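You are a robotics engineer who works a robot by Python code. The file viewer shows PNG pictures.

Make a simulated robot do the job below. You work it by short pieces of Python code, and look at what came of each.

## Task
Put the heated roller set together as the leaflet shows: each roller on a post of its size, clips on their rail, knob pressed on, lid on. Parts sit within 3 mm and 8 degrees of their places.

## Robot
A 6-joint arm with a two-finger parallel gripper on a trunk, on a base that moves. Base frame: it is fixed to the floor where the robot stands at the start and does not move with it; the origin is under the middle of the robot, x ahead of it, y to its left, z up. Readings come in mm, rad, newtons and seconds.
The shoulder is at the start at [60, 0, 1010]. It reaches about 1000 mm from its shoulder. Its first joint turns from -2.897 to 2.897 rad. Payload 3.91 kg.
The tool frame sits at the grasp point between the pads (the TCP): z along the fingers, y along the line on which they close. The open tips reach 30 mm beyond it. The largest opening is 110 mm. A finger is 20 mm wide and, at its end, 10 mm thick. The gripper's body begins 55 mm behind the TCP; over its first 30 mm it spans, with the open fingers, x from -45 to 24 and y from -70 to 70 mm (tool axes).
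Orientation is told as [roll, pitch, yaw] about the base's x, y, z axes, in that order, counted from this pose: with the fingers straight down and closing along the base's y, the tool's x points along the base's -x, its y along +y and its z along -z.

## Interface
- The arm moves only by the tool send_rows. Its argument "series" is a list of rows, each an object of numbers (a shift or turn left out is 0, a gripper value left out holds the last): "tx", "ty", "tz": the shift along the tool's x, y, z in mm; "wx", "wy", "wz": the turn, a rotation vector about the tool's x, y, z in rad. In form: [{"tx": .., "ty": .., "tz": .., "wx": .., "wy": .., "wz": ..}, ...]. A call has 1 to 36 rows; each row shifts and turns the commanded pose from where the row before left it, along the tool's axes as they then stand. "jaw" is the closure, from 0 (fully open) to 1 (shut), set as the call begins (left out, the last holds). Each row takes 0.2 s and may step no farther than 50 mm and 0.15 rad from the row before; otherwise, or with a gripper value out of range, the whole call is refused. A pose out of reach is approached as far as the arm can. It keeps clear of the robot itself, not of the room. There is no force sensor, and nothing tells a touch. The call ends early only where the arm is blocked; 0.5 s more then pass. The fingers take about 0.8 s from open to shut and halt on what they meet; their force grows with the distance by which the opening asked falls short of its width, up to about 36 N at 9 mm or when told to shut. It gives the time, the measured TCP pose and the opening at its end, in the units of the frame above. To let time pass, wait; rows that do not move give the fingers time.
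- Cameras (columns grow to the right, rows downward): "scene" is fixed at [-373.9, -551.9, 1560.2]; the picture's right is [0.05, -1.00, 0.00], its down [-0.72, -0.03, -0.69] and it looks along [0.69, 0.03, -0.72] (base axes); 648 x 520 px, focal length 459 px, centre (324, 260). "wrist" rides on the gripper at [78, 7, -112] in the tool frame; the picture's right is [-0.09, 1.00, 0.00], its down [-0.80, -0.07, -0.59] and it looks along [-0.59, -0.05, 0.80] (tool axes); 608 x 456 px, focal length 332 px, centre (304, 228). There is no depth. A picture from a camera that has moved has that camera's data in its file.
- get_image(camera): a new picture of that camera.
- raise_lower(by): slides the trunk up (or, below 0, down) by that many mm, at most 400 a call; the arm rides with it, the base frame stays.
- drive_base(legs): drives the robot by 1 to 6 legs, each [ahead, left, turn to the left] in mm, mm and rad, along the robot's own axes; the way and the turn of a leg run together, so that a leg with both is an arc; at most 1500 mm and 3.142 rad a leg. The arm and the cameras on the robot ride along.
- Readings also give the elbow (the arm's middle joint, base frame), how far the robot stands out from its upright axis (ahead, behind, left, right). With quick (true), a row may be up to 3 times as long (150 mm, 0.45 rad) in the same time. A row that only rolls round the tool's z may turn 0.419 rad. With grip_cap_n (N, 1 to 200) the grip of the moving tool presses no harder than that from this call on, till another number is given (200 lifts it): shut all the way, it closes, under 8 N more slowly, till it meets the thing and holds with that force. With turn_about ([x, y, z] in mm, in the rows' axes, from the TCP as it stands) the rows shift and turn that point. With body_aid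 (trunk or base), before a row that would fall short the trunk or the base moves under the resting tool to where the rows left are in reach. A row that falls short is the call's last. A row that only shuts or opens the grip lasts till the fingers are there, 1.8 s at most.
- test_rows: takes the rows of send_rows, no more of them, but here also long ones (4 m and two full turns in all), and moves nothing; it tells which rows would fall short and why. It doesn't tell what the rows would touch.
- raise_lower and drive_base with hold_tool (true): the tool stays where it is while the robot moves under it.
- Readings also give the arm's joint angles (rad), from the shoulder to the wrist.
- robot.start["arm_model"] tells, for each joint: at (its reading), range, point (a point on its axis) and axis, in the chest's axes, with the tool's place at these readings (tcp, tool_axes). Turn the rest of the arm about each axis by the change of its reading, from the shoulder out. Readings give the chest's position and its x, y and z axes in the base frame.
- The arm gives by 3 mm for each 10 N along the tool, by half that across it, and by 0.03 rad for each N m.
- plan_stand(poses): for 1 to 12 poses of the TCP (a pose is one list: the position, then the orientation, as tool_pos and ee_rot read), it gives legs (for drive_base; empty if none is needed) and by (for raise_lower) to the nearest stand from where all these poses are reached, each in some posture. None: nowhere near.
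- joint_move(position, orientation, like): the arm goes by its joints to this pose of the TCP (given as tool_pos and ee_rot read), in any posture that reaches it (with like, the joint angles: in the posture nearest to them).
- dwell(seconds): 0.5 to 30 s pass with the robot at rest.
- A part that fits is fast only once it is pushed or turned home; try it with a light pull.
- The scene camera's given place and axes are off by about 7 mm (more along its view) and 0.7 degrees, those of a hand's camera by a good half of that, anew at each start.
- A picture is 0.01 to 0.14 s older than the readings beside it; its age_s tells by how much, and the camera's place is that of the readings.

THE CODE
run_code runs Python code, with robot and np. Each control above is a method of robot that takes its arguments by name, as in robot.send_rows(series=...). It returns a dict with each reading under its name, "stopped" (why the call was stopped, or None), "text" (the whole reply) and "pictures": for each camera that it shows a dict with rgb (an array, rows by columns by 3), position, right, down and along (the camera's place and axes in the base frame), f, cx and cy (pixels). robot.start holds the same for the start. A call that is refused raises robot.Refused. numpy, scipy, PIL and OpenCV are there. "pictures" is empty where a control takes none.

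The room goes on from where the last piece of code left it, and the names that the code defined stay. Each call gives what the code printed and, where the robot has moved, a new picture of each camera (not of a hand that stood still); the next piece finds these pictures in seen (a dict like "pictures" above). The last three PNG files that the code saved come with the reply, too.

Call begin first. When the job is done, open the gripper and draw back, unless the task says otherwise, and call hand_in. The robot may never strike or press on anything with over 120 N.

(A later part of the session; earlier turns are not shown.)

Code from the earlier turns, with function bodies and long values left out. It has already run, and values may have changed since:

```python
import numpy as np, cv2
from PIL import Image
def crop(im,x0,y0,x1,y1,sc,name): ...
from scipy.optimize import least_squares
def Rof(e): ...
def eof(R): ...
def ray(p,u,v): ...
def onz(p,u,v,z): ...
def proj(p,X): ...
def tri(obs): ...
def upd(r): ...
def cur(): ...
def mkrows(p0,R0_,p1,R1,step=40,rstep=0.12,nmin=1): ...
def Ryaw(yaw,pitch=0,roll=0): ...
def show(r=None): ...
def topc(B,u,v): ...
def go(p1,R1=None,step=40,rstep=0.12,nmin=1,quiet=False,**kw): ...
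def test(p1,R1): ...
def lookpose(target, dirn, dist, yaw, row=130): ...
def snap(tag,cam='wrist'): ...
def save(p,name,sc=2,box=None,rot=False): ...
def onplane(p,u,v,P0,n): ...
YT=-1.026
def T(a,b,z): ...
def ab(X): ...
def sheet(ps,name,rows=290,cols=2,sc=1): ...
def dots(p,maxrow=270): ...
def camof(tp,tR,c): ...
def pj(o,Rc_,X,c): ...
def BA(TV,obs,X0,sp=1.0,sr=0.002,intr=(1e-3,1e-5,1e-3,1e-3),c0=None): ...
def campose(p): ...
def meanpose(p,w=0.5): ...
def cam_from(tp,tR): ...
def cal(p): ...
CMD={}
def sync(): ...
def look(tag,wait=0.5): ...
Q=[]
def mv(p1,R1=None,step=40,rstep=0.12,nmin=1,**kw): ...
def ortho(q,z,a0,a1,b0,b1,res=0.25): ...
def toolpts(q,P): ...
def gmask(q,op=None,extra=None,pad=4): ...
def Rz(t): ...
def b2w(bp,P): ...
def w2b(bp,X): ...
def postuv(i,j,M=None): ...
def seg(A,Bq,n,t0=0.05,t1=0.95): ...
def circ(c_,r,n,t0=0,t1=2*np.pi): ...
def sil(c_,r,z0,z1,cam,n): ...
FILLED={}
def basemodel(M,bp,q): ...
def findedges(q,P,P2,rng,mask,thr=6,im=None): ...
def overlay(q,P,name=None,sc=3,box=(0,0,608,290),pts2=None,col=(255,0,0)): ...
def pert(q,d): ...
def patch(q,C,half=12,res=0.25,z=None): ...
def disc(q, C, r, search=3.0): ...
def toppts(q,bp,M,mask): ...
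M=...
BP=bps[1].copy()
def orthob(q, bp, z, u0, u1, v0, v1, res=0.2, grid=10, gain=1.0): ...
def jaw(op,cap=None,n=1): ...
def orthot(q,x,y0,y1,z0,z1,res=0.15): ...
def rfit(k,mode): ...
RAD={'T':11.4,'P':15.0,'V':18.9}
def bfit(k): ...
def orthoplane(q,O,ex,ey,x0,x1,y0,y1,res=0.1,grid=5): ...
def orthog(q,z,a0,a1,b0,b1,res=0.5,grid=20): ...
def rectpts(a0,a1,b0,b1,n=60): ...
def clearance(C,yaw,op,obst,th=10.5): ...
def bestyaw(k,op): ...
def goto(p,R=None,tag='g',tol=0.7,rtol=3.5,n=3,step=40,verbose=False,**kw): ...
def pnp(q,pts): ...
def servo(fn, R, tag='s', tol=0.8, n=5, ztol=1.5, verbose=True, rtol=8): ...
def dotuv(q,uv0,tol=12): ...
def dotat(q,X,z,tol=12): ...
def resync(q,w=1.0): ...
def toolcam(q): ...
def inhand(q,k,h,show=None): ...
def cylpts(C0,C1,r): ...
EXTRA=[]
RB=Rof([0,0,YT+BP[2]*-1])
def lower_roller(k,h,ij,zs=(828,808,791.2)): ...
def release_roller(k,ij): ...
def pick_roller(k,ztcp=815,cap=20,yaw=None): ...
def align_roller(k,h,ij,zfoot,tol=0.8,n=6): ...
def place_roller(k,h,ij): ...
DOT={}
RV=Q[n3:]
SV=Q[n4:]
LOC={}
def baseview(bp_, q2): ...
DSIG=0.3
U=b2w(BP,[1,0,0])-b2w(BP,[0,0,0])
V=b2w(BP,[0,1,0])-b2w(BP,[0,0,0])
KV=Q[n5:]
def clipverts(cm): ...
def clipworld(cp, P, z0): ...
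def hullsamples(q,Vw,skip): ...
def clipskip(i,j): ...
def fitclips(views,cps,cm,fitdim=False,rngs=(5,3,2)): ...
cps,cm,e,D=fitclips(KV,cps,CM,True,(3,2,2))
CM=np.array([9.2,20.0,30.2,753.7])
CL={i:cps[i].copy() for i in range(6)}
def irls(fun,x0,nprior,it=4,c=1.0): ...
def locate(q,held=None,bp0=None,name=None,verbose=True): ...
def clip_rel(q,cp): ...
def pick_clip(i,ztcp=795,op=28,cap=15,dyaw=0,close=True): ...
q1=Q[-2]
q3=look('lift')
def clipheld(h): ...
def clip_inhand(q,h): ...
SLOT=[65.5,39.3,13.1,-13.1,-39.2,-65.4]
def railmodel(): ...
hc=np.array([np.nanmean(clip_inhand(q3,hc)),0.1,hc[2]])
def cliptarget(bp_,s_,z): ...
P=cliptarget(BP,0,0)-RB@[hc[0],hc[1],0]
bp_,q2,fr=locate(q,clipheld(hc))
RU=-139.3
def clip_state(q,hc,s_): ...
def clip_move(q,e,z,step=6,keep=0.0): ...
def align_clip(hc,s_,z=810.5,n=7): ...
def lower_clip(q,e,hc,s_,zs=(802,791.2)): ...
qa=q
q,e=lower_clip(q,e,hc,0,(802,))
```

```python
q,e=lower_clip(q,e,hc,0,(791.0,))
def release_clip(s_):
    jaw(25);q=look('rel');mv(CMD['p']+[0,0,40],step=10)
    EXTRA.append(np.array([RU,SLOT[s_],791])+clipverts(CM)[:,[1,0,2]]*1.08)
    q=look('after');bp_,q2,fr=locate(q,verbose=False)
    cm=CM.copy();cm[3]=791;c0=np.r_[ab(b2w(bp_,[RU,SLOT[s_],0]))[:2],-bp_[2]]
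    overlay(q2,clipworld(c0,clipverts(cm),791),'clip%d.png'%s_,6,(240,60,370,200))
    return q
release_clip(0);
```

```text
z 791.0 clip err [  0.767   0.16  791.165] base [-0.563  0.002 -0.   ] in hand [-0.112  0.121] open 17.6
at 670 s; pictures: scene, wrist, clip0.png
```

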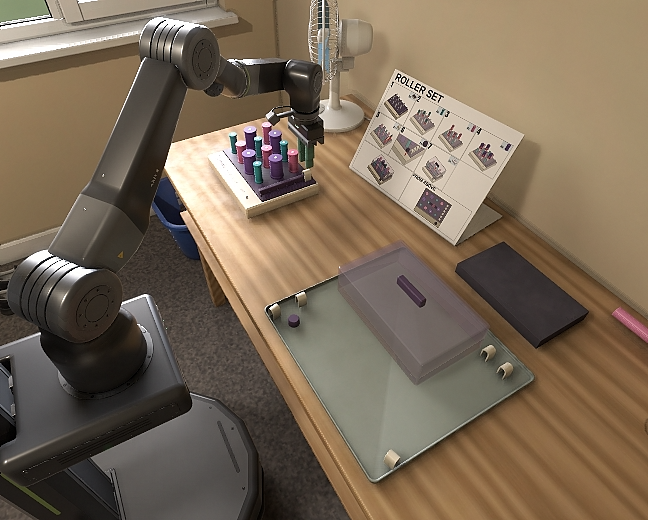

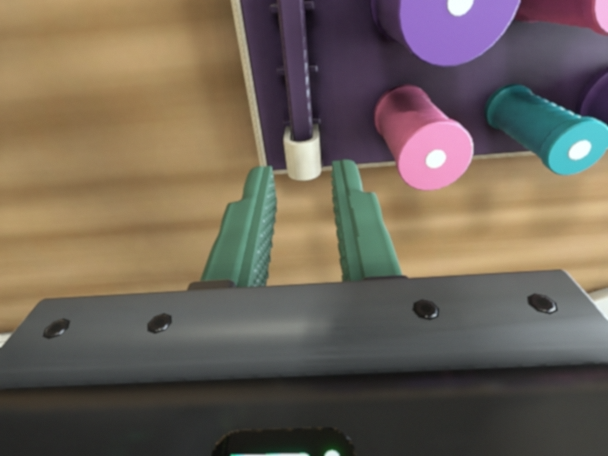

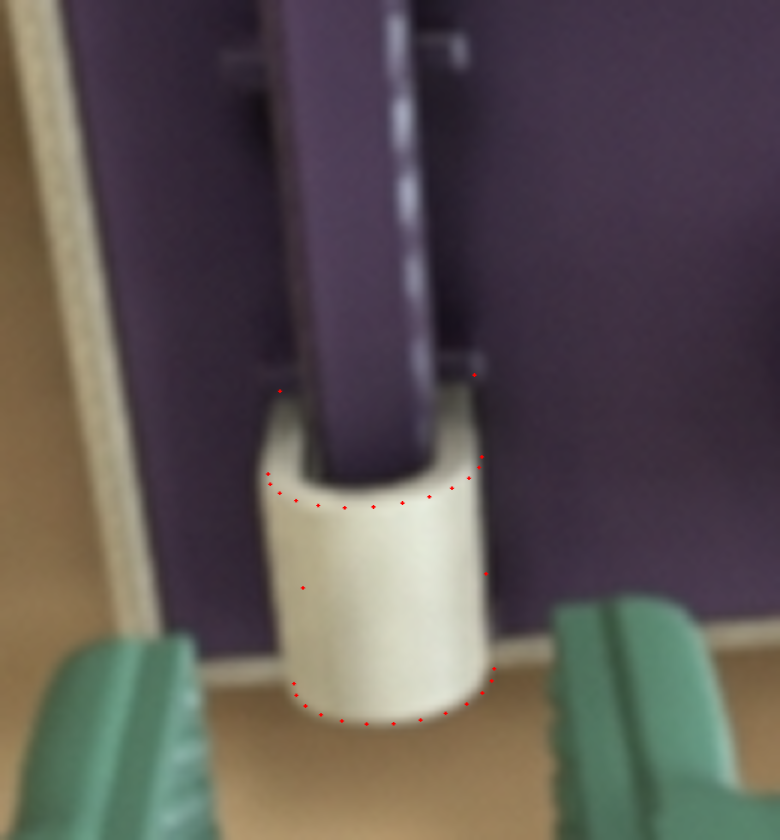

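```python
def do_clip(i,s_,op=27):
    if CMD['p'][2]<925: mv([*CMD['p'][:2],925])
    h=pick_clip(i,op=op);assert 16<Q[-1]['open']<19.5
    mv(CMD['p']+[0,0,25],step=10);q=look('lift');xs=clip_inhand(q,h);print('  in hand x',xs)
    assert abs(xs[0]-xs[1])<1.2 and abs(xs[0])<3
    hc=np.array([np.mean(xs),0.1,h[2]])
    mv([*CMD['p'][:2],930])
    P=cliptarget(BP,s_,0)-RB@[hc[0],hc[1],0]
    mv([*P[:2],930],RB);mv([*P[:2],872],RB)
    q,e=align_clip(hc,s_);q,e=lower_clip(q,e,hc,s_,(802,791.0));release_clip(s_)
do_clip(1,1)
```

```text
clip 1 [-0.614 -0.7   -0.004] fit 0.23
  clip bottom centre in tool [-0.125 -0.014 40.803]
  open 17.3
  in hand x [np.float64(-0.7726122595146736), np.float64(-0.31269995128016287)]
  clip err [ -1.231   0.385 829.629] base [-0.324 -1.525 -0.001] rot [ 3.937 -1.696  0.181]
  clip err [  0.113  -0.313 810.928] base [ 0.157 -1.112 -0.001] rot [ 4.545 -1.437  0.825]
  z 802 clip err [  0.521  -0.808 801.824] base [-0.061 -0.445 -0.   ] in hand [ 0.001 -0.279] open 17.3
  z 791.0 clip err [  1.137  -0.293 792.985] base [-0.554  0.355 -0.   ] in hand [ 0.002 -0.488] open 17.3
at 698 s; pictures: scene, wrist, clip1.png
```

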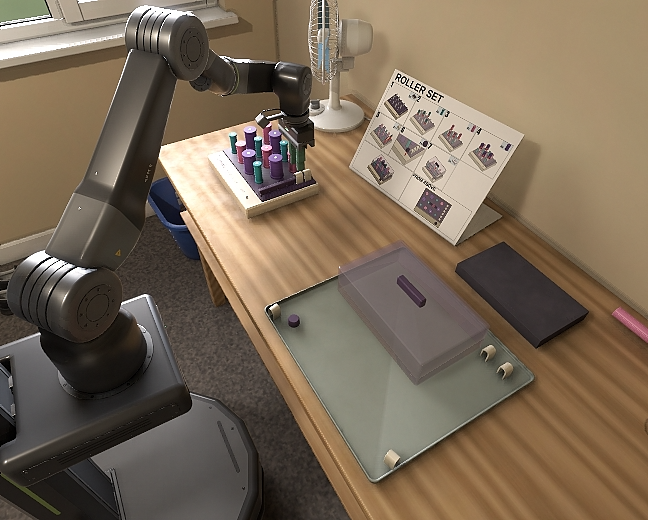

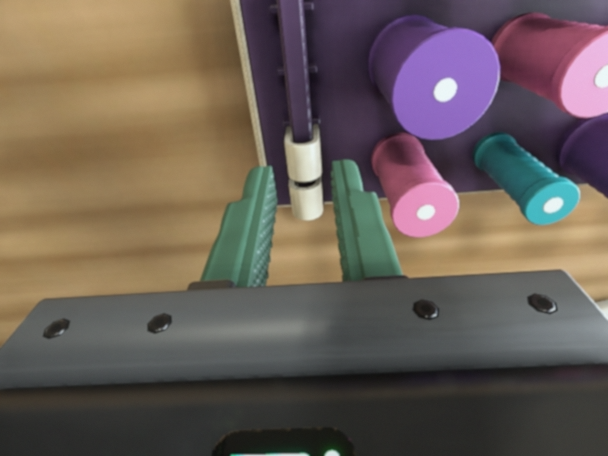

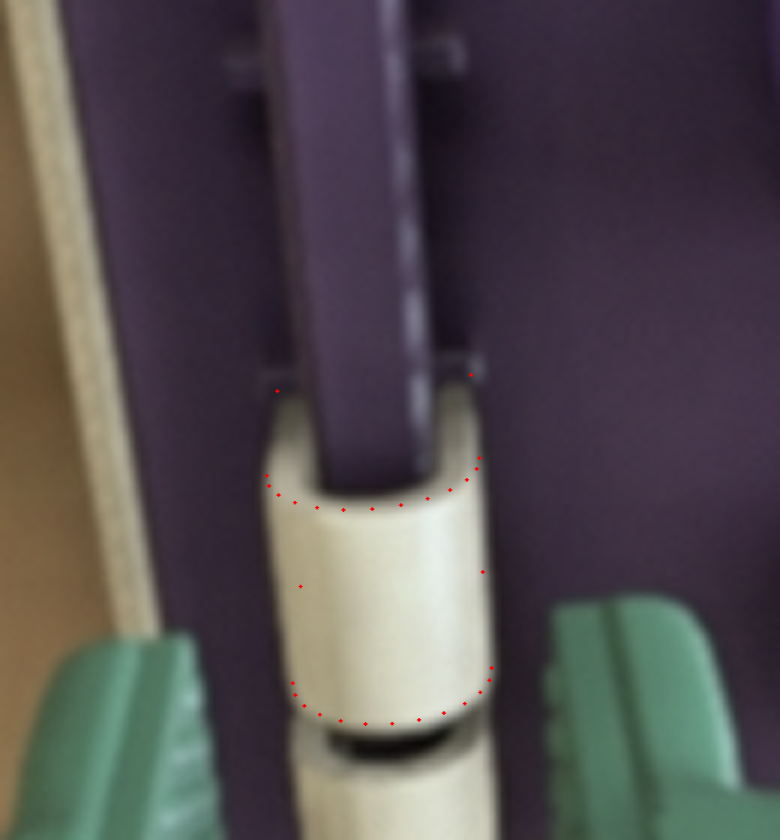

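```python
do_clip(2,2,op=26)
do_clip(3,3)
```

```text
clip 2 [-0.263  0.431  0.031] fit 0.28
  clip bottom centre in tool [ 0.418 -0.396 40.353]
  open 17.2
  in hand x [np.float64(0.1131591654902103), np.float64(0.5768197497739385)]
  clip err [ -1.753   2.417 830.96 ] base [ 0.531 -0.432 -0.001] rot [0.243 0.018 2.434]
  clip err [  1.155  -0.807 810.982] base [-0.381 -0.246 -0.001] rot [0.165 1.123 1.961]
  clip err [  0.1    -0.091 810.289] base [-0.141 -0.501 -0.   ] rot [-0.78  -0.174  3.161]
  z 802 clip err [  0.09   -1.231 802.53 ] base [-0.586  0.096 -0.   ] in hand [-0.11  -0.154] open 17.2
  z 791.0 clip err [  0.647   0.701 791.146] base [-0.357 -0.092 -0.   ] in hand [-0.109 -0.551] open 17.2
clip 3 [-0.396 -0.074 -0.004] fit 0.07
  clip bottom centre in tool [ 0.182 -0.881 42.118]
  open 17.2
  in hand x [np.float64(-0.47141590336861555), np.float64(-0.22188847415681323)]
  clip err [ -0.788   1.445 830.838] base [-0.064  0.032  0.   ] rot [-3.833 -3.526 -7.314]
  clip err [  0.531   0.635 809.912] base [-0.199  0.175  0.   ] rot [-2.53  -4.796  1.485]
  z 802 clip err [ -0.611  -0.929 801.707] base [ 0.592 -1.095 -0.001] in hand [ 0.071 -0.939] open 17.2
  z 791.0 clip err [ -0.521   0.612 790.45 ] base [-0.549 -1.103  0.   ] in hand [ 0.087 -0.582] open 17.2
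at 753 s; pictures: scene, wrist, clip2.png, clip3.png
```

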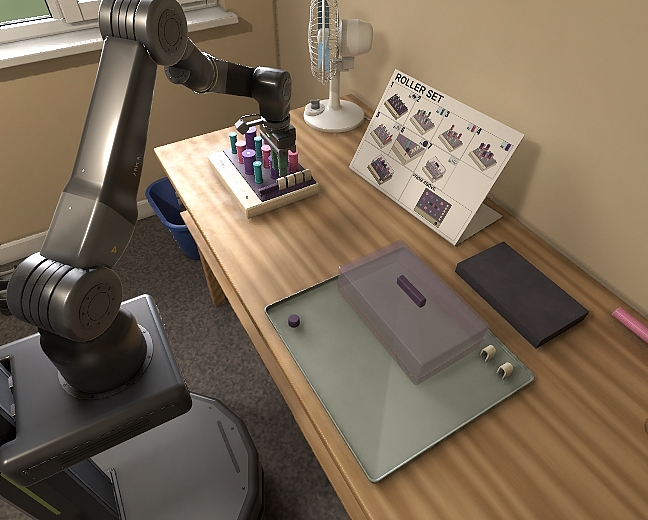

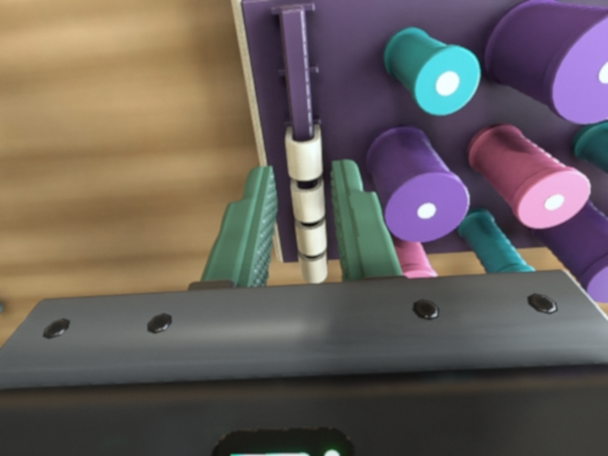

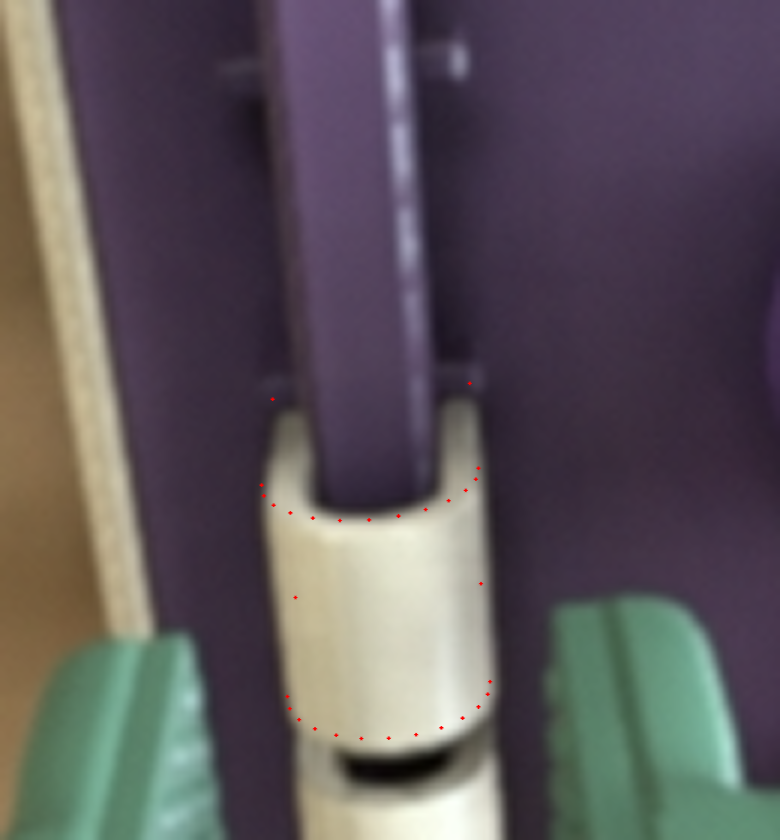

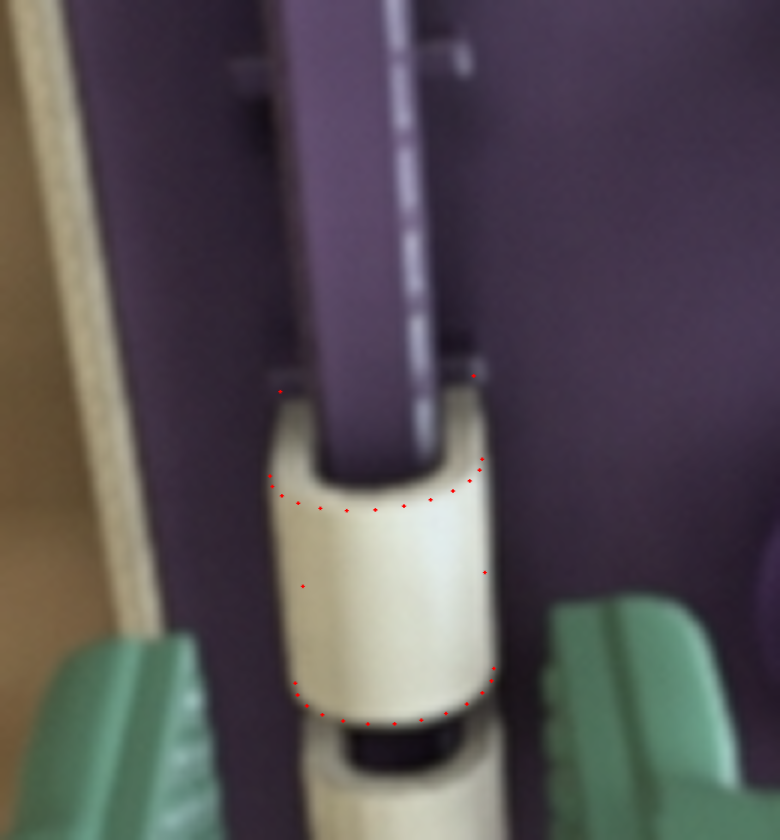

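```python
mv([*CMD['p'][:2],925])
print(test(T(CL[4][0],CL[4][1],930),Rof([0,0,YT])))
do_clip(4,4)
```

```text
every row is in reach
clip 4 [ 0.632 -0.995  0.038] fit 0.07
  clip bottom centre in tool [-0.237 -0.086 41.285]
  open 17.2
  in hand x [np.float64(0.5729964538259202), np.float64(0.8977913471927155)]
  clip err [ -0.428   1.911 831.893] base [ 0.286 -0.373  0.001] rot [6.925 1.728 1.381]
  clip err [  0.029  -0.99  810.888] base [ 0.324 -0.307  0.   ] rot [5.276 2.304 2.022]
  z 802 clip err [  0.263  -0.014 801.732] base [ 0.59  -0.203 -0.   ] in hand [-0.112  0.069] open 17.2
  z 791.0 clip err [ -0.089  -0.323 791.567] base [0.027 0.072 0.001] in hand [-0.149 -0.009] open 17.2
at 784 s; pictures: scene, wrist, clip4.png
```

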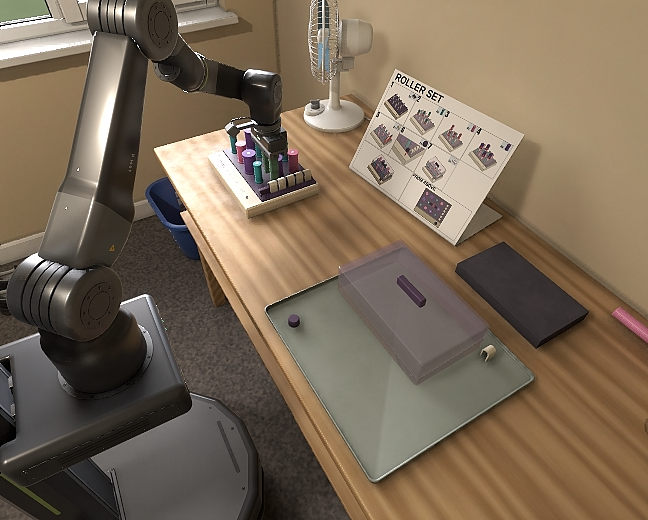

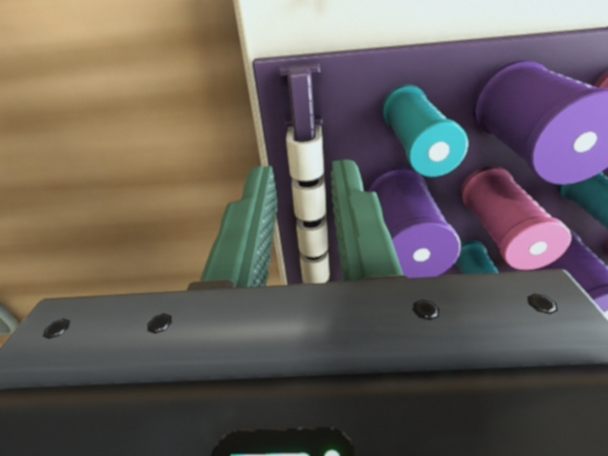

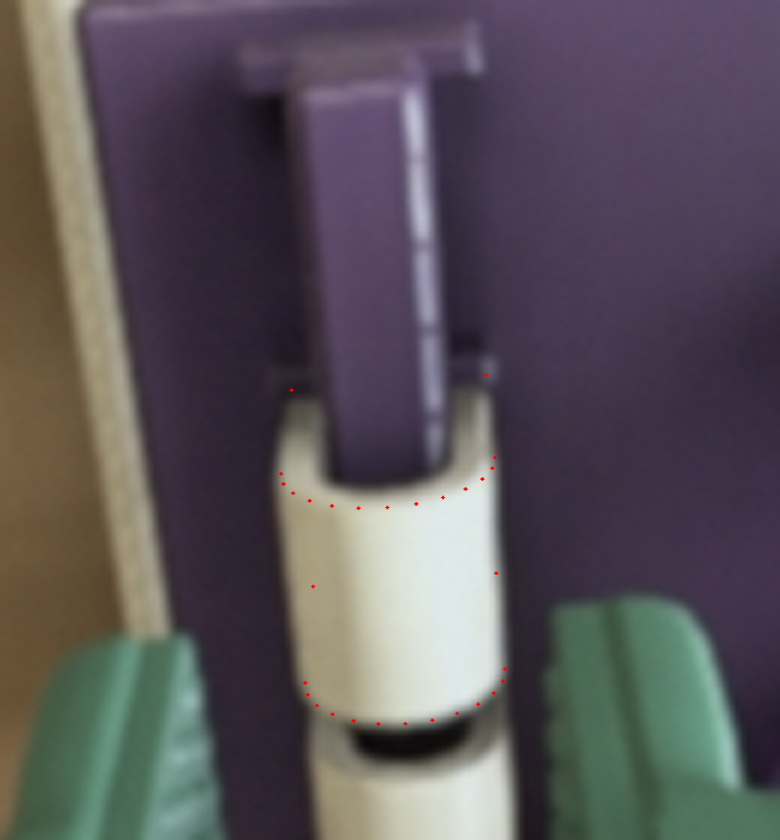

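```python
mv([*CMD['p'][:2],925])
h=pick_clip(5,op=30,dyaw=np.pi/2,close=False)
save(Q[-1],'a.png',4,(200,90,410,290))
```

```text
clip 5 [ 0.579  0.109 -0.006] fit 0.11
  clip bottom centre in tool [ 0.006  0.219 41.057]
at 795 s; pictures: scene, wrist, a.png
```

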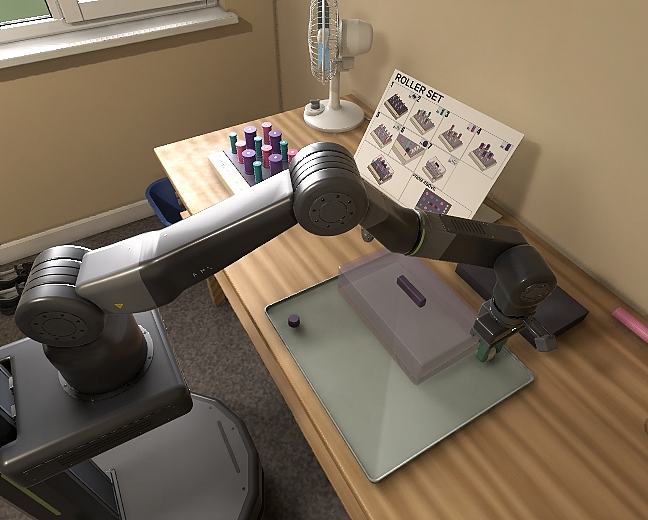

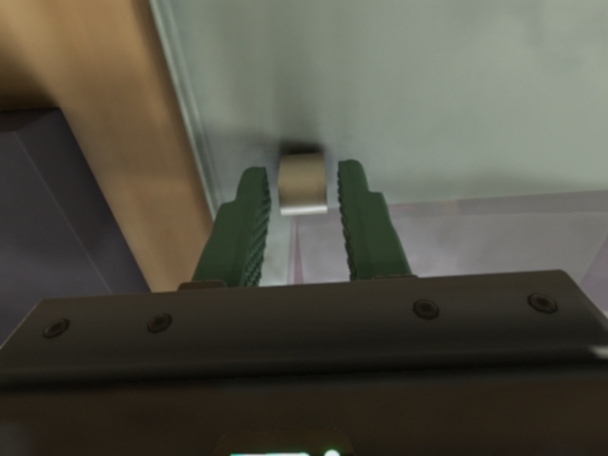

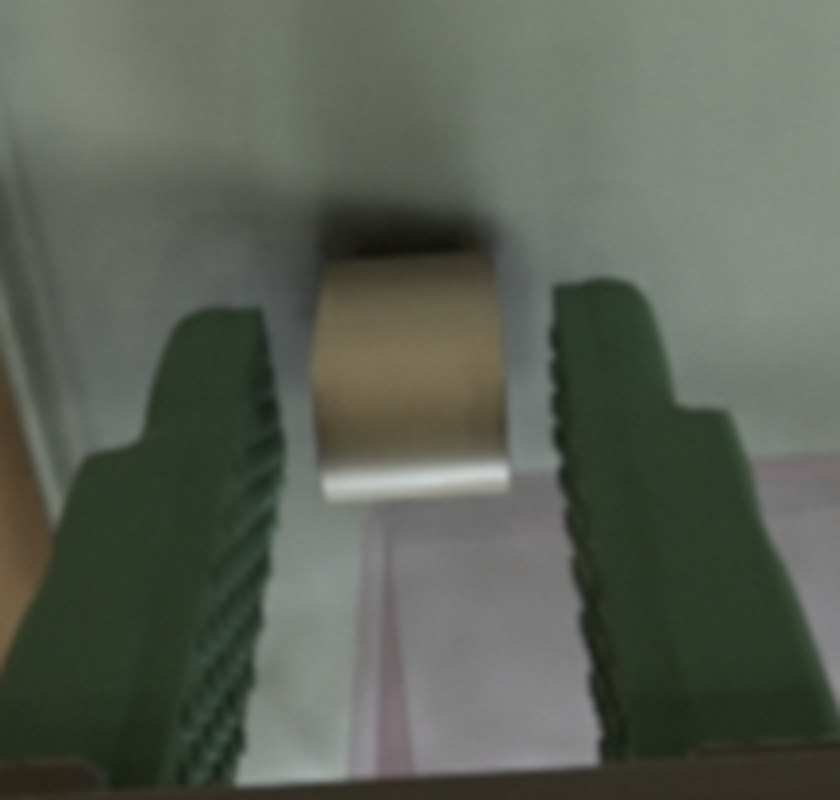

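```python
jaw(0,cap=15);q=look('g');print(q['open']);z0=q['tp'][2];assert 17<q['open']<22
resync(q)
mv(CMD['p']+T(-4,0,12),step=6);mv(T(-368,770,z0+12),step=15)
q=look('g');resync(q);mv(T(-368,770,z0+3),step=5);q=look('g');resync(q);mv(T(-368,770,z0-0.3),step=3);q=look('g');print(ab(q['tp']),z0)
jaw(30);CL[5]=np.r_[ab(q['tp'])[:2],CL[5][2]]
mv(CMD['p']+[0,0,50],step=12);q=look('g');c_,e=clip_rel(q,CL[5]);print(c_,CL[5],e);CL[5]=c_
mv([*CMD['p'][:2],880])
```

```text
19.8
[-367.968  770.192  793.649] 794.1063532815593
[-369.935  769.541    0.062] [-367.968  770.192    0.037] 0.1703603428225805
at 806 s; pictures: scene, wrist
```

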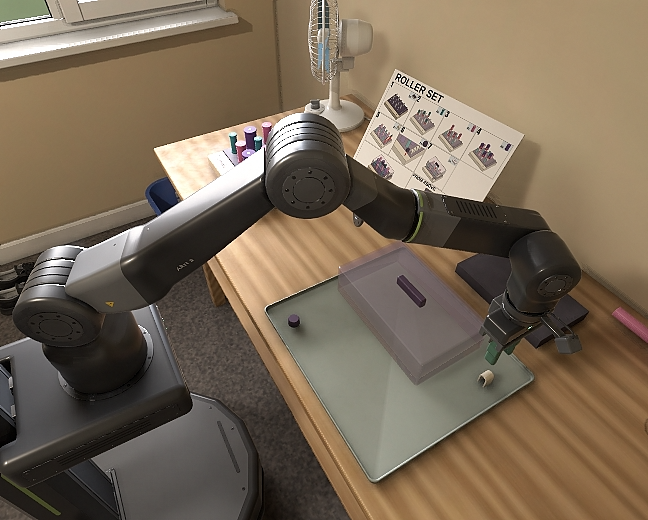

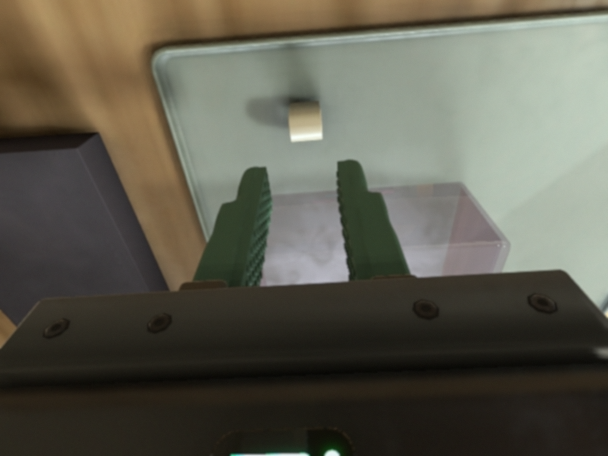

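```python
CL[5]=np.array([-368.8,769.8,0.045])
mv(T(CL[5][0],CL[5][1],900),Rof([0,0,YT+CL[5][2]]))
do_clip(5,5)
```

```text
clip 5 [-0.499 -0.9   -0.011] fit 0.11
  clip bottom centre in tool [-0.335 -0.485 40.609]
  open 17.3
  in hand x [np.float64(-0.10488791598001447), np.float64(0.2939388394949847)]
  clip err [ -1.864  -0.192 831.22 ] base [0.705 0.619 0.   ] rot [ 2.109  1.981 -4.651]
  clip err [ -0.394   0.117 810.452] base [ 0.526 -0.366 -0.   ] rot [ 2.565  2.377 -4.046]
  z 802 clip err [ -0.176   1.262 802.596] base [0.283 0.334 0.   ] in hand [-0.083  0.063] open 17.3
  z 791.0 clip err [  0.258  -0.573 791.373] base [ 0.067 -0.061  0.001] in hand [-0.102 -0.368] open 17.3
at 833 s; pictures: scene, wrist, clip5.png
```

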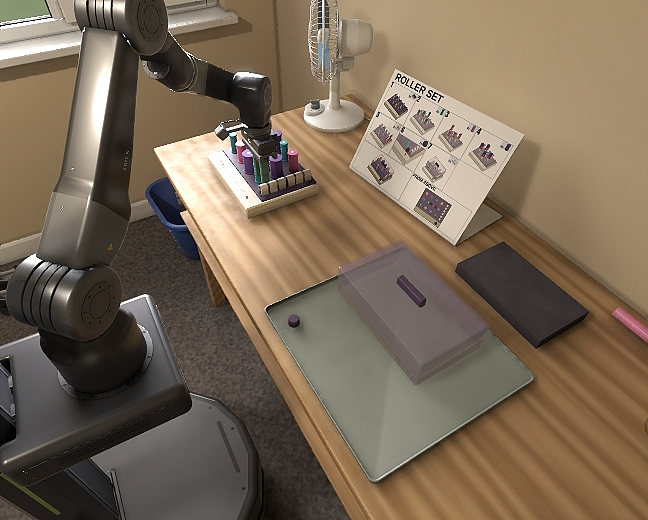

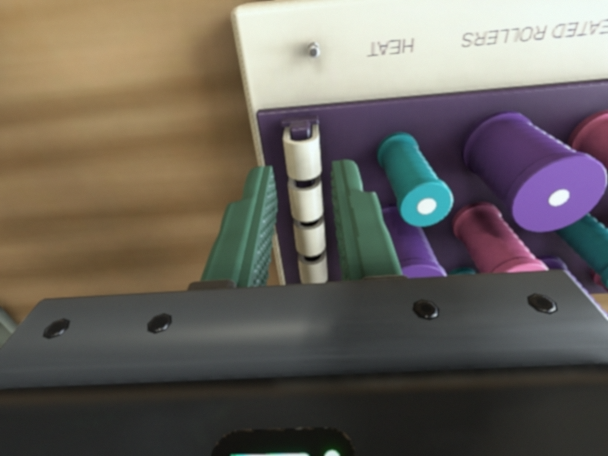

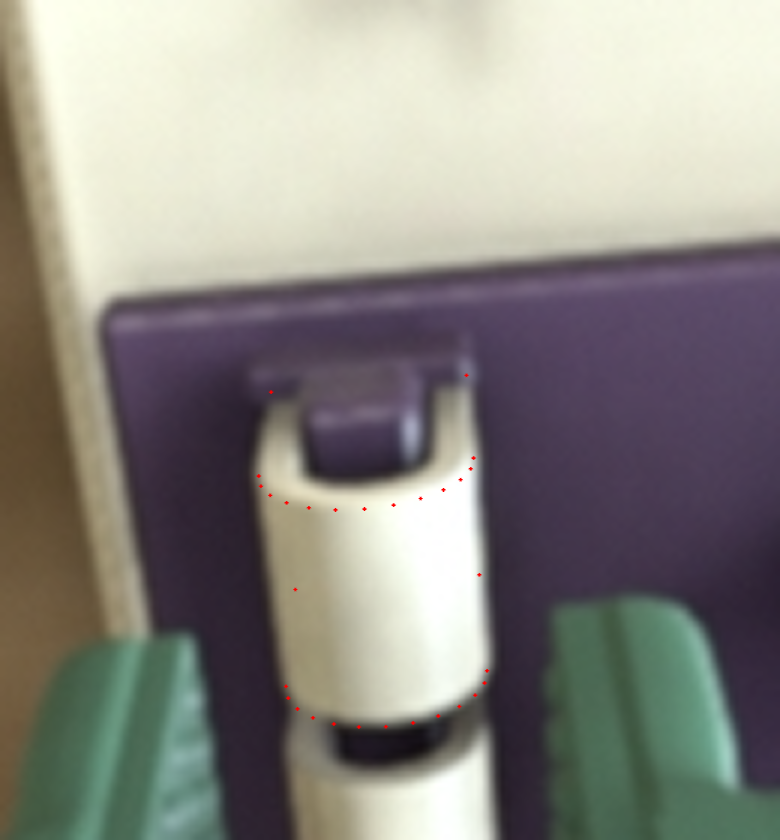

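```python
mv(CMD['p']+[0,0,30]);jaw(40)
PIN=np.array([-130.6,-110.8,795.]);Pw=b2w(BP,PIN)
n6=len(Q)
for dz,y,dv in ((75,0,0),(50,0,0),(50,1.57,0),(50,0.8,0),(85,-1.57,0),(70,0,25)):
    R=Rof([0,0,YT-BP[2]+y])
    if abs(y+1.57)<.01: mv(Pw+[0,0,100]);mv(Pw+[0,0,100],R)
    if dv: mv(Pw+[0,0,100]);mv(Pw+[0,0,100],R)
    mv(Pw+[0,0,dz]+V*dv,R);q=look('pin')
PV=Q[n6:]
mv(Pw+[0,0,120]);mv(T(-62,504,915),Rof([0,0,YT]))
n7=len(Q)
for z,y in ((850,0),(820,0),(830,1.57),(830,-1.57)):
    mv(T(-62,504,z),Rof([0,0,YT+y]));q=look('knob')
NVK=Q[n7:]
def around(q,X_,h=30,sc=5,P=None):
    c_=proj(q,X_).astype(int);c_=np.clip(c_,[h,h],[608-h,456-h]);return overlay(q,P,sc=sc,box=(c_[0]-h,c_[1]-h,c_[0]+h,c_[1]+h))
ims=[around(q,Pw,20,10,Pw[None]) for q in PV];Image.fromarray(np.vstack([np.hstack(ims[:3]),np.hstack(ims[3:])])).save('a.png')
ims=[around(q,T(-62,504,765),40,7) for q in NVK];Image.fromarray(np.vstack([np.hstack(ims[:2]),np.hstack(ims[2:])])).save('b.png')
```

```text
at 870 s; pictures: scene, wrist, a.png, b.png
```

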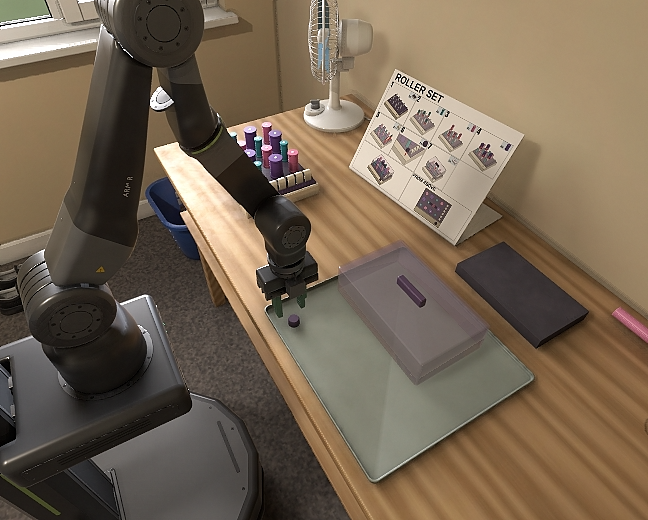

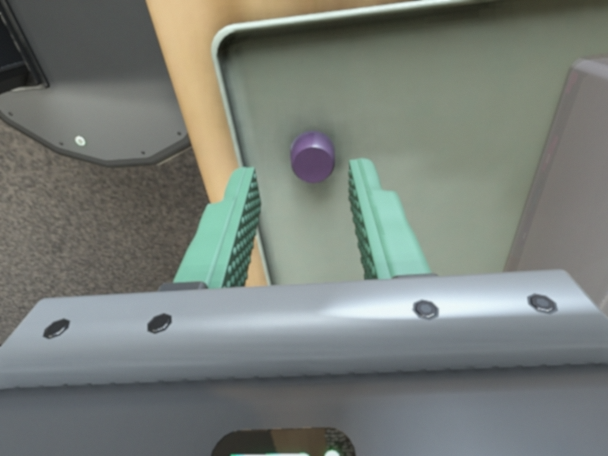

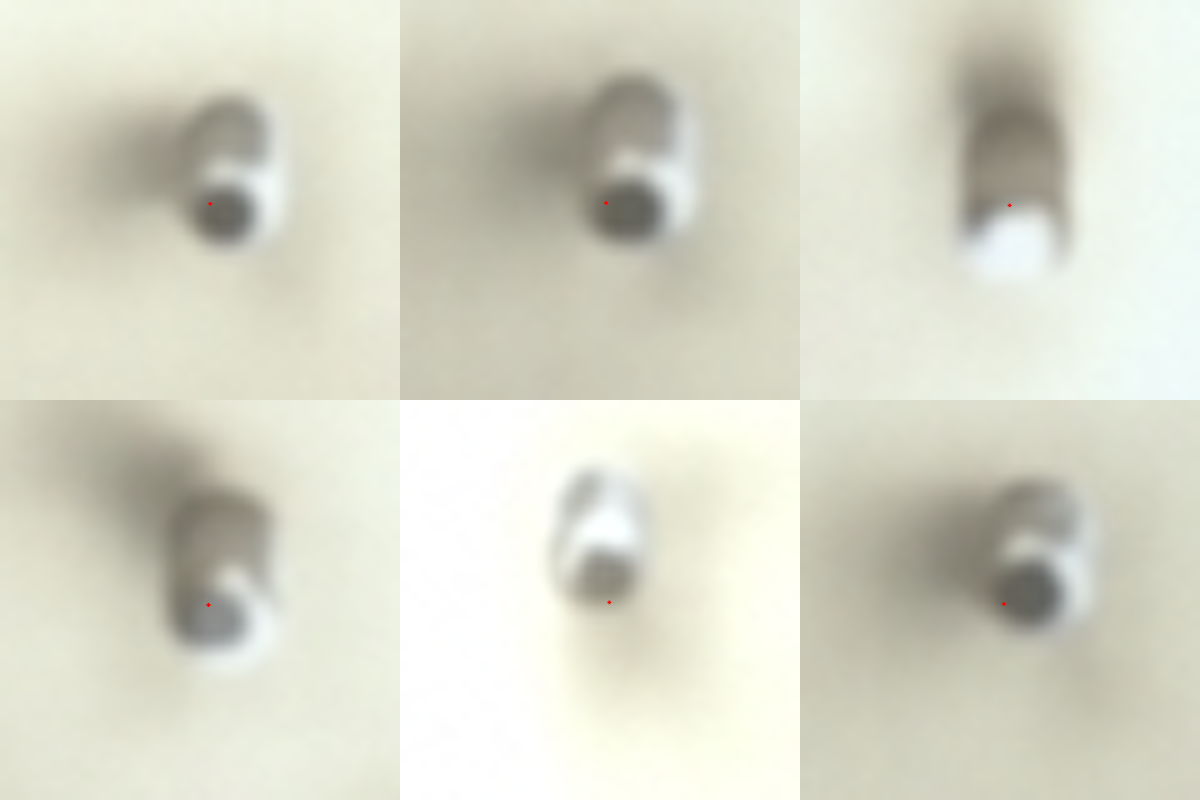

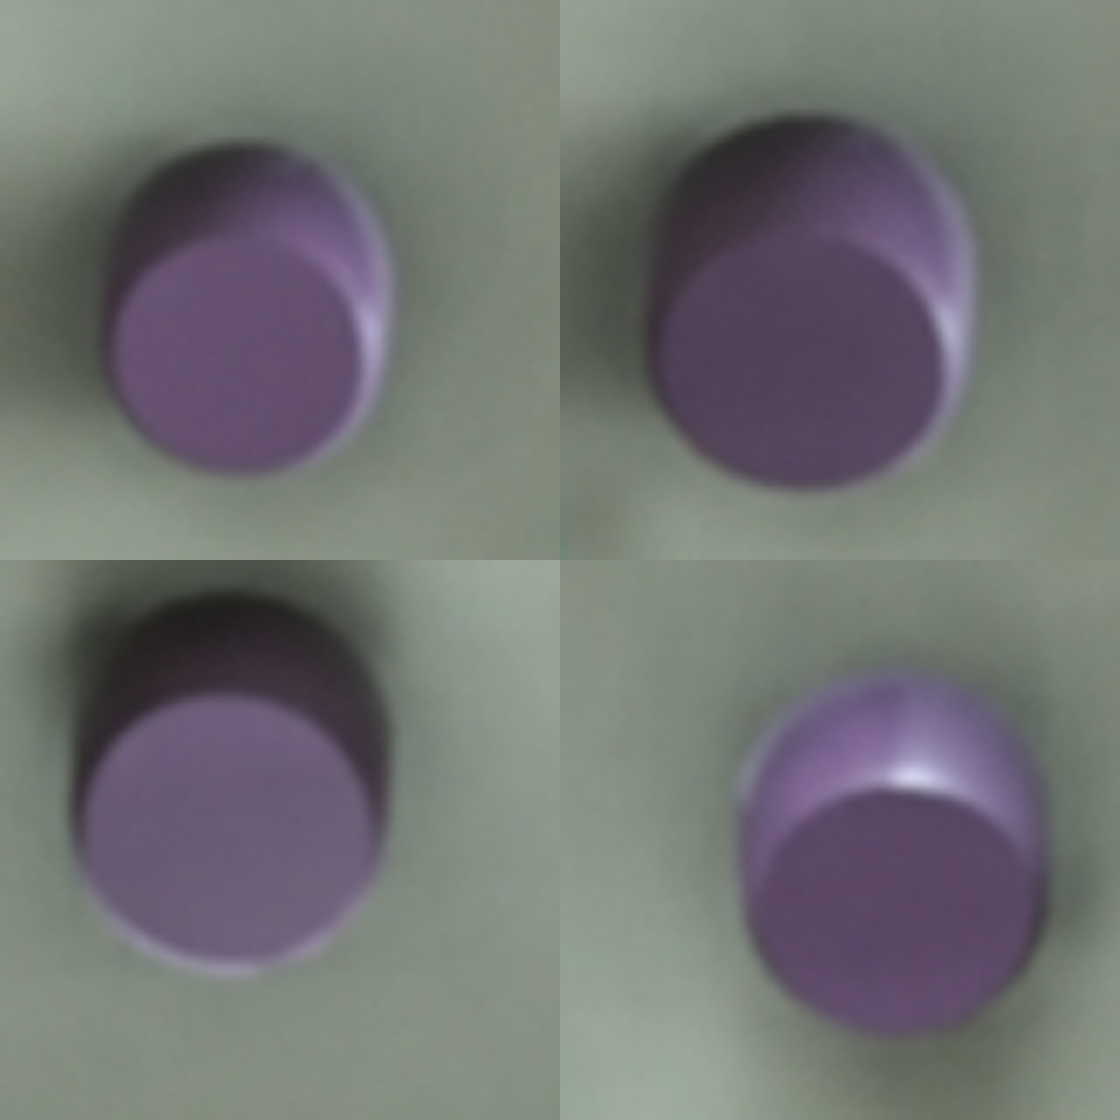

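```python
pk=[(226,213),(231,210),(215,246),(211,219),(205,174),(229,192)];o=[]
for q,(x_,y_) in zip(PV,pk):
    c_=proj(q,Pw).astype(int);o.append((q,c_[0]-20+x_/10,c_[1]-20+y_/10))
X_,e=tri(o);print(w2b(BP,X_),e);PINW=X_.copy()
for q,u,v in o: print(w2b(BP,onz(q,u,v,X_[2])),end='');locate(q)
def knobpts(x,q):
    c_=T(x[0],x[1],0);t=np.arctan2(*(q['position']-c_)[1::-1])
    P1,T1=circ([*c_[:2],x[2]],x[3],32);P2,T2=circ([*c_[:2],754.2],x[4],16,t-1.3,t+1.3)
    return np.vstack([P1,P2]),np.vstack([T1,T2])
x=np.array([-61,505,771,11,13.]);KVV=NVK+[KV[0],KV[1],KV[2],KV[3]]
for rng in (4,2,1.5):
    D=[]
    for q in KVV:
        P,Tn=knobpts(x,q);D.append(findedges(q,P,P+Tn,rng,gmask(q),thr=6))
    so=least_squares(lambda y:np.concatenate([(((proj(q,knobpts(y,q)[0])-tg)*n).sum(1))[ok] for q,(tg,n,ok) in zip(KVV,D)]),x,loss='cauchy');x=so.x;print(x,np.median(np.abs(so.fun)))
KN=x.copy()
ims=[around(q,T(-62,504,765),40,7,knobpts(x,q)[0]) for q in NVK];Image.fromarray(np.vstack([np.hstack(ims[:2]),np.hstack(ims[2:])])).save('b.png')
```

```text
[-129.29  -110.774  795.567] [array([ 0.7, -0.7]), array([-0. , -0.4]), array([-0.4, -1.2]), array([1.6, 0.6]), array([0.2, 1. ]), array([-0.1,  1.3])]
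[-129.706 -110.372  795.567]   base [-0.291  1.423  0.   ] dz -0.10 edges 52 good 0.76 dots 0 {'deckr': -0.2, 'wr': 1.1, 'deckf': -0.1, 'wf': 1.3}
[-129.306 -110.544  795.567]   base [0.111 1.458 0.001] dz -0.08 edges 39 good 0.73 dots 0 {'deckr': -0.3, 'wr': 1.1, 'deckf': -0.1, 'wf': 0.9}
[-128.582 -110.911  795.567]   base [0.966 0.644 0.   ] dz -0.07 edges 36 good 1.00 dots 0 {'wr': 0.1, 'deckf': -0.2, 'wf': 0.8}
[-130.14  -110.501  795.567]   base [ 0.401  1.002 -0.   ] dz -0.12 edges 35 good 0.66 dots 0 {'wr': 0.1, 'deckf': -0.2, 'wf': 1.8}
[-128.639 -110.864  795.567]   base [0.915 0.275 0.   ] dz -0.21 edges 35 good 1.00 dots 1 {'wr': 0.3, 'deckf': 0.3, 'wf': 0.3}
[-129.195 -111.423  795.567]   base [0.659 0.008 0.001] dz -0.63 edges 66 good 0.73 dots 1 {'deckr': -0.6, 'wr': 0.6, 'deckf': -0.0, 'wf': 1.8}
[-62.27  505.933 768.614  10.951  12.18 ] 1.4950865169637044
[-62.676 506.18  768.083  10.925  11.852] 0.9949898764449607
[-62.928 506.384 768.067  10.901  11.675] 0.7717050377231445
at 870 s; pictures: b.png
```

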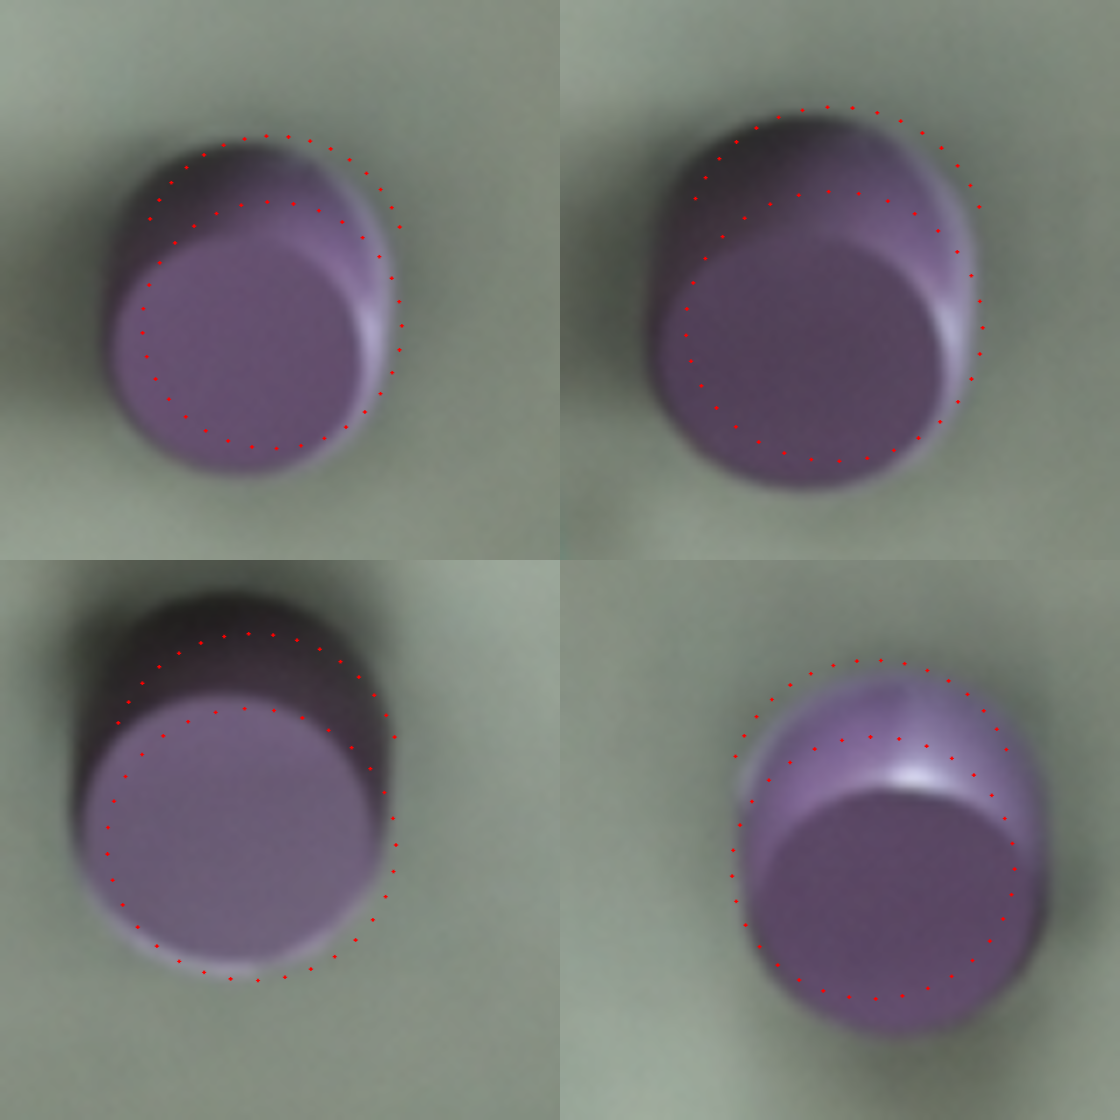

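```python
pk=[(238,354),(241,363),(227,267),(335,352)];o=[]
for q,(x_,y_) in zip(NVK,pk):
    c_=proj(q,T(-62,504,765)).astype(int);o.append((q,c_[0]-40+x_/7,c_[1]-40+y_/7))
X_,e=tri(o);print(ab(X_),e)
x=np.r_[ab(X_),10.5,13.]
for rng in (3,2,1.5):
    D=[]
    for q in KVV:
        P,Tn=knobpts(x,q);D.append(findedges(q,P,P+Tn,rng,gmask(q),thr=6))
    so=least_squares(lambda y:np.concatenate([(((proj(q,knobpts(y,q)[0])-tg)*n).sum(1))[ok] for q,(tg,n,ok) in zip(KVV,D)]),x,loss='cauchy');x=so.x;print(x,np.median(np.abs(so.fun)))
KN=x.copy()
ims=[around(q,T(-62,504,765),40,7,knobpts(x,q)[0]) for q in NVK];Image.fromarray(np.vstack([np.hstack(ims[:2]),np.hstack(ims[2:])])).save('b.png')
```

```text
[-65.623 507.85  769.717] [array([0.4, 0.3]), array([-0.3, -0.1]), array([ 0.1, -0.2]), array([-0.1,  0. ])]
[-65.312 508.04  770.825  10.578  12.811] 0.7177656310715814
[-65.329 508.057 770.804  10.581  12.787] 0.6474319468838843
[-65.317 508.048 770.834  10.564  12.783] 0.5476264188488617
at 870 s; pictures: b.png
```

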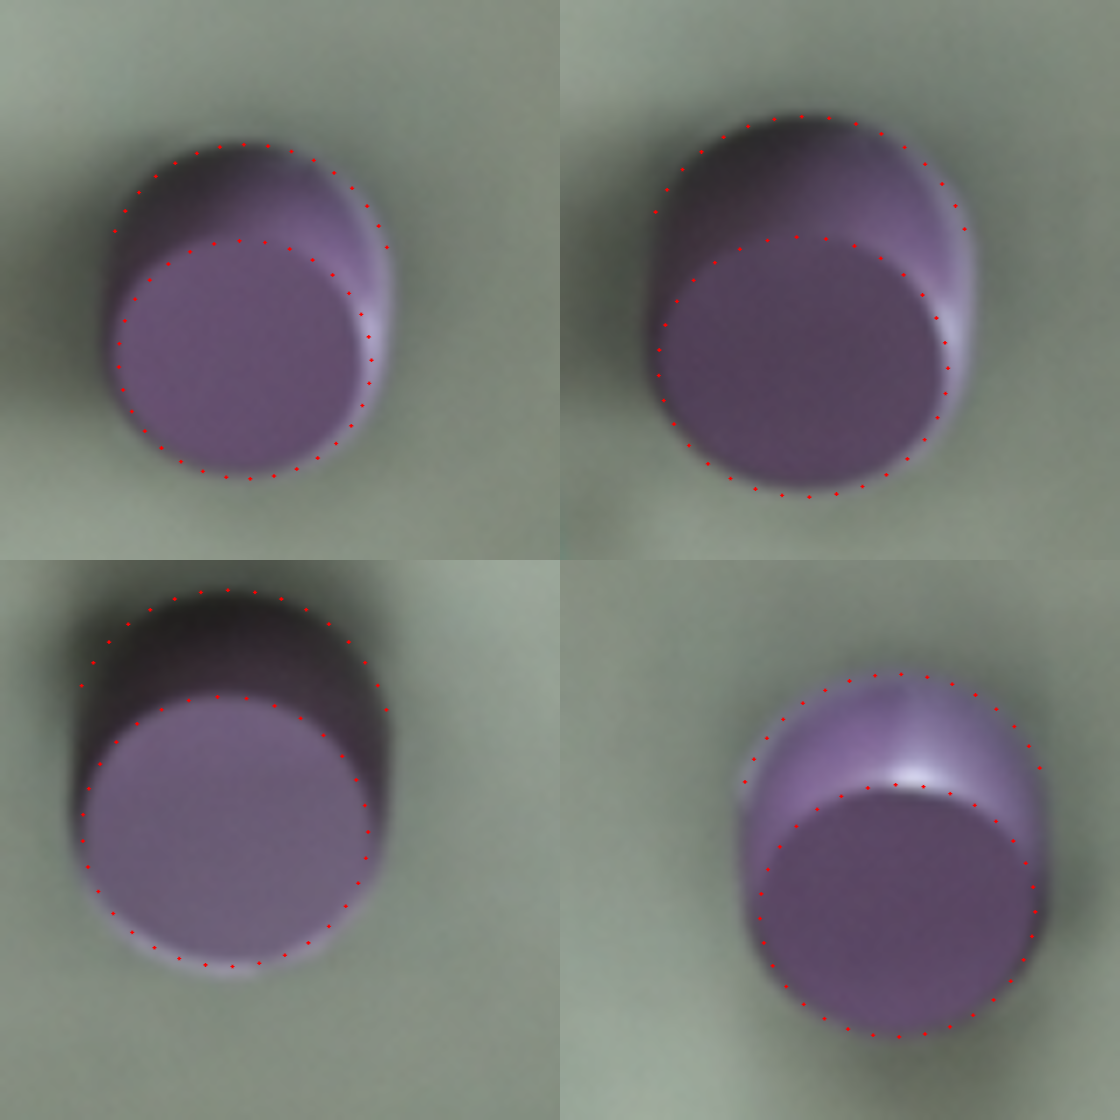

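```python
KN=np.array([-65.4,508.0,770.3,10.45,12.8]);RK=Rof([0,0,YT])
def knob_at(q,C,rngs=(4,2,1.5),Rax=None):
    # C: top centre (in the frame of q); fit xy with fixed height
    C=np.array(C,float);dz=-16.1 if Rax is None else 16.1
    def pts(C):
        t=np.arctan2(*(q['position']-C)[1::-1])
        P1,T1=circ(C,KN[3],32);P2,T2=circ(C+[0,0,dz],KN[4],14,t-1.0,t+1.0);return np.vstack([P1,P2]),np.vstack([T1,T2])
    for rng in rngs:
        P,Tn=pts(C);tg,n,ok=findedges(q,P,P+Tn,rng,None,thr=4)
        so=least_squares(lambda d:(((proj(q,P+[d[0],d[1],0])-tg)*n).sum(1)/0.5)[ok],[0,0],loss='cauchy');C=C+[*so.x,0]
    return C,pts(C)[0]
K0=T(*KN[:3])
mv([*K0[:2],830],RK);jaw(35);q=look('k');resync(q);mv([*K0[:2],805],RK)
q=servo(lambda q:np.r_[knob_at(q,K0)[0][:2],805],RK,tol=1.0,n=3,rtol=12);resync(q)
mv([*K0[:2],790],RK,step=5)
q=servo(lambda q:np.r_[knob_at(q,K0)[0][:2],786.7],RK,tol=0.9,ztol=0.9,n=5,rtol=12)
C,P=knob_at(q,K0);hk0=(C-q['tp'])@q['tR'];print(hk0,ab(C))
q1=q;jaw(0,cap=30);q=look('kg');hk,P2=knob_at(toolcam(q),hk0,Rax=1);print(q['open'],hk,ab(q['tp']))
mv(CMD['p']+[0,0,20],step=7);q3=look('kl');hk3,P3=knob_at(toolcam(q3),hk0,Rax=1);print(q3['open'],hk3)
bx=(265,130,345,220)
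Image.fromarray(np.hstack([overlay(q1,P,sc=6,box=bx),overlay(toolcam(q),P2,sc=6,box=bx),overlay(toolcam(q3),P3,sc=6,box=bx)])).save('a.png')
```

```text
servo err [-0.746 -2.199 -1.456] [-0.676  2.006  6.849]
  servo err [ 0.629 -0.317  0.675] [-1.009  1.297  7.498]
  servo err [-0.019 -0.152  3.203] [-0.781  2.318 -1.958]
  servo err [ 0.413  0.238 -0.109] [ 0.133  0.875 -2.241]
[ 0.235 -0.428 16.291] [-65.503 508.035 770.3  ]
24.2 [-0.349 -0.194 16.291] [-65.09  508.87  785.855]
24.2 [-0.341 -0.197 16.291]
at 882 s; pictures: scene, wrist, a.png
```

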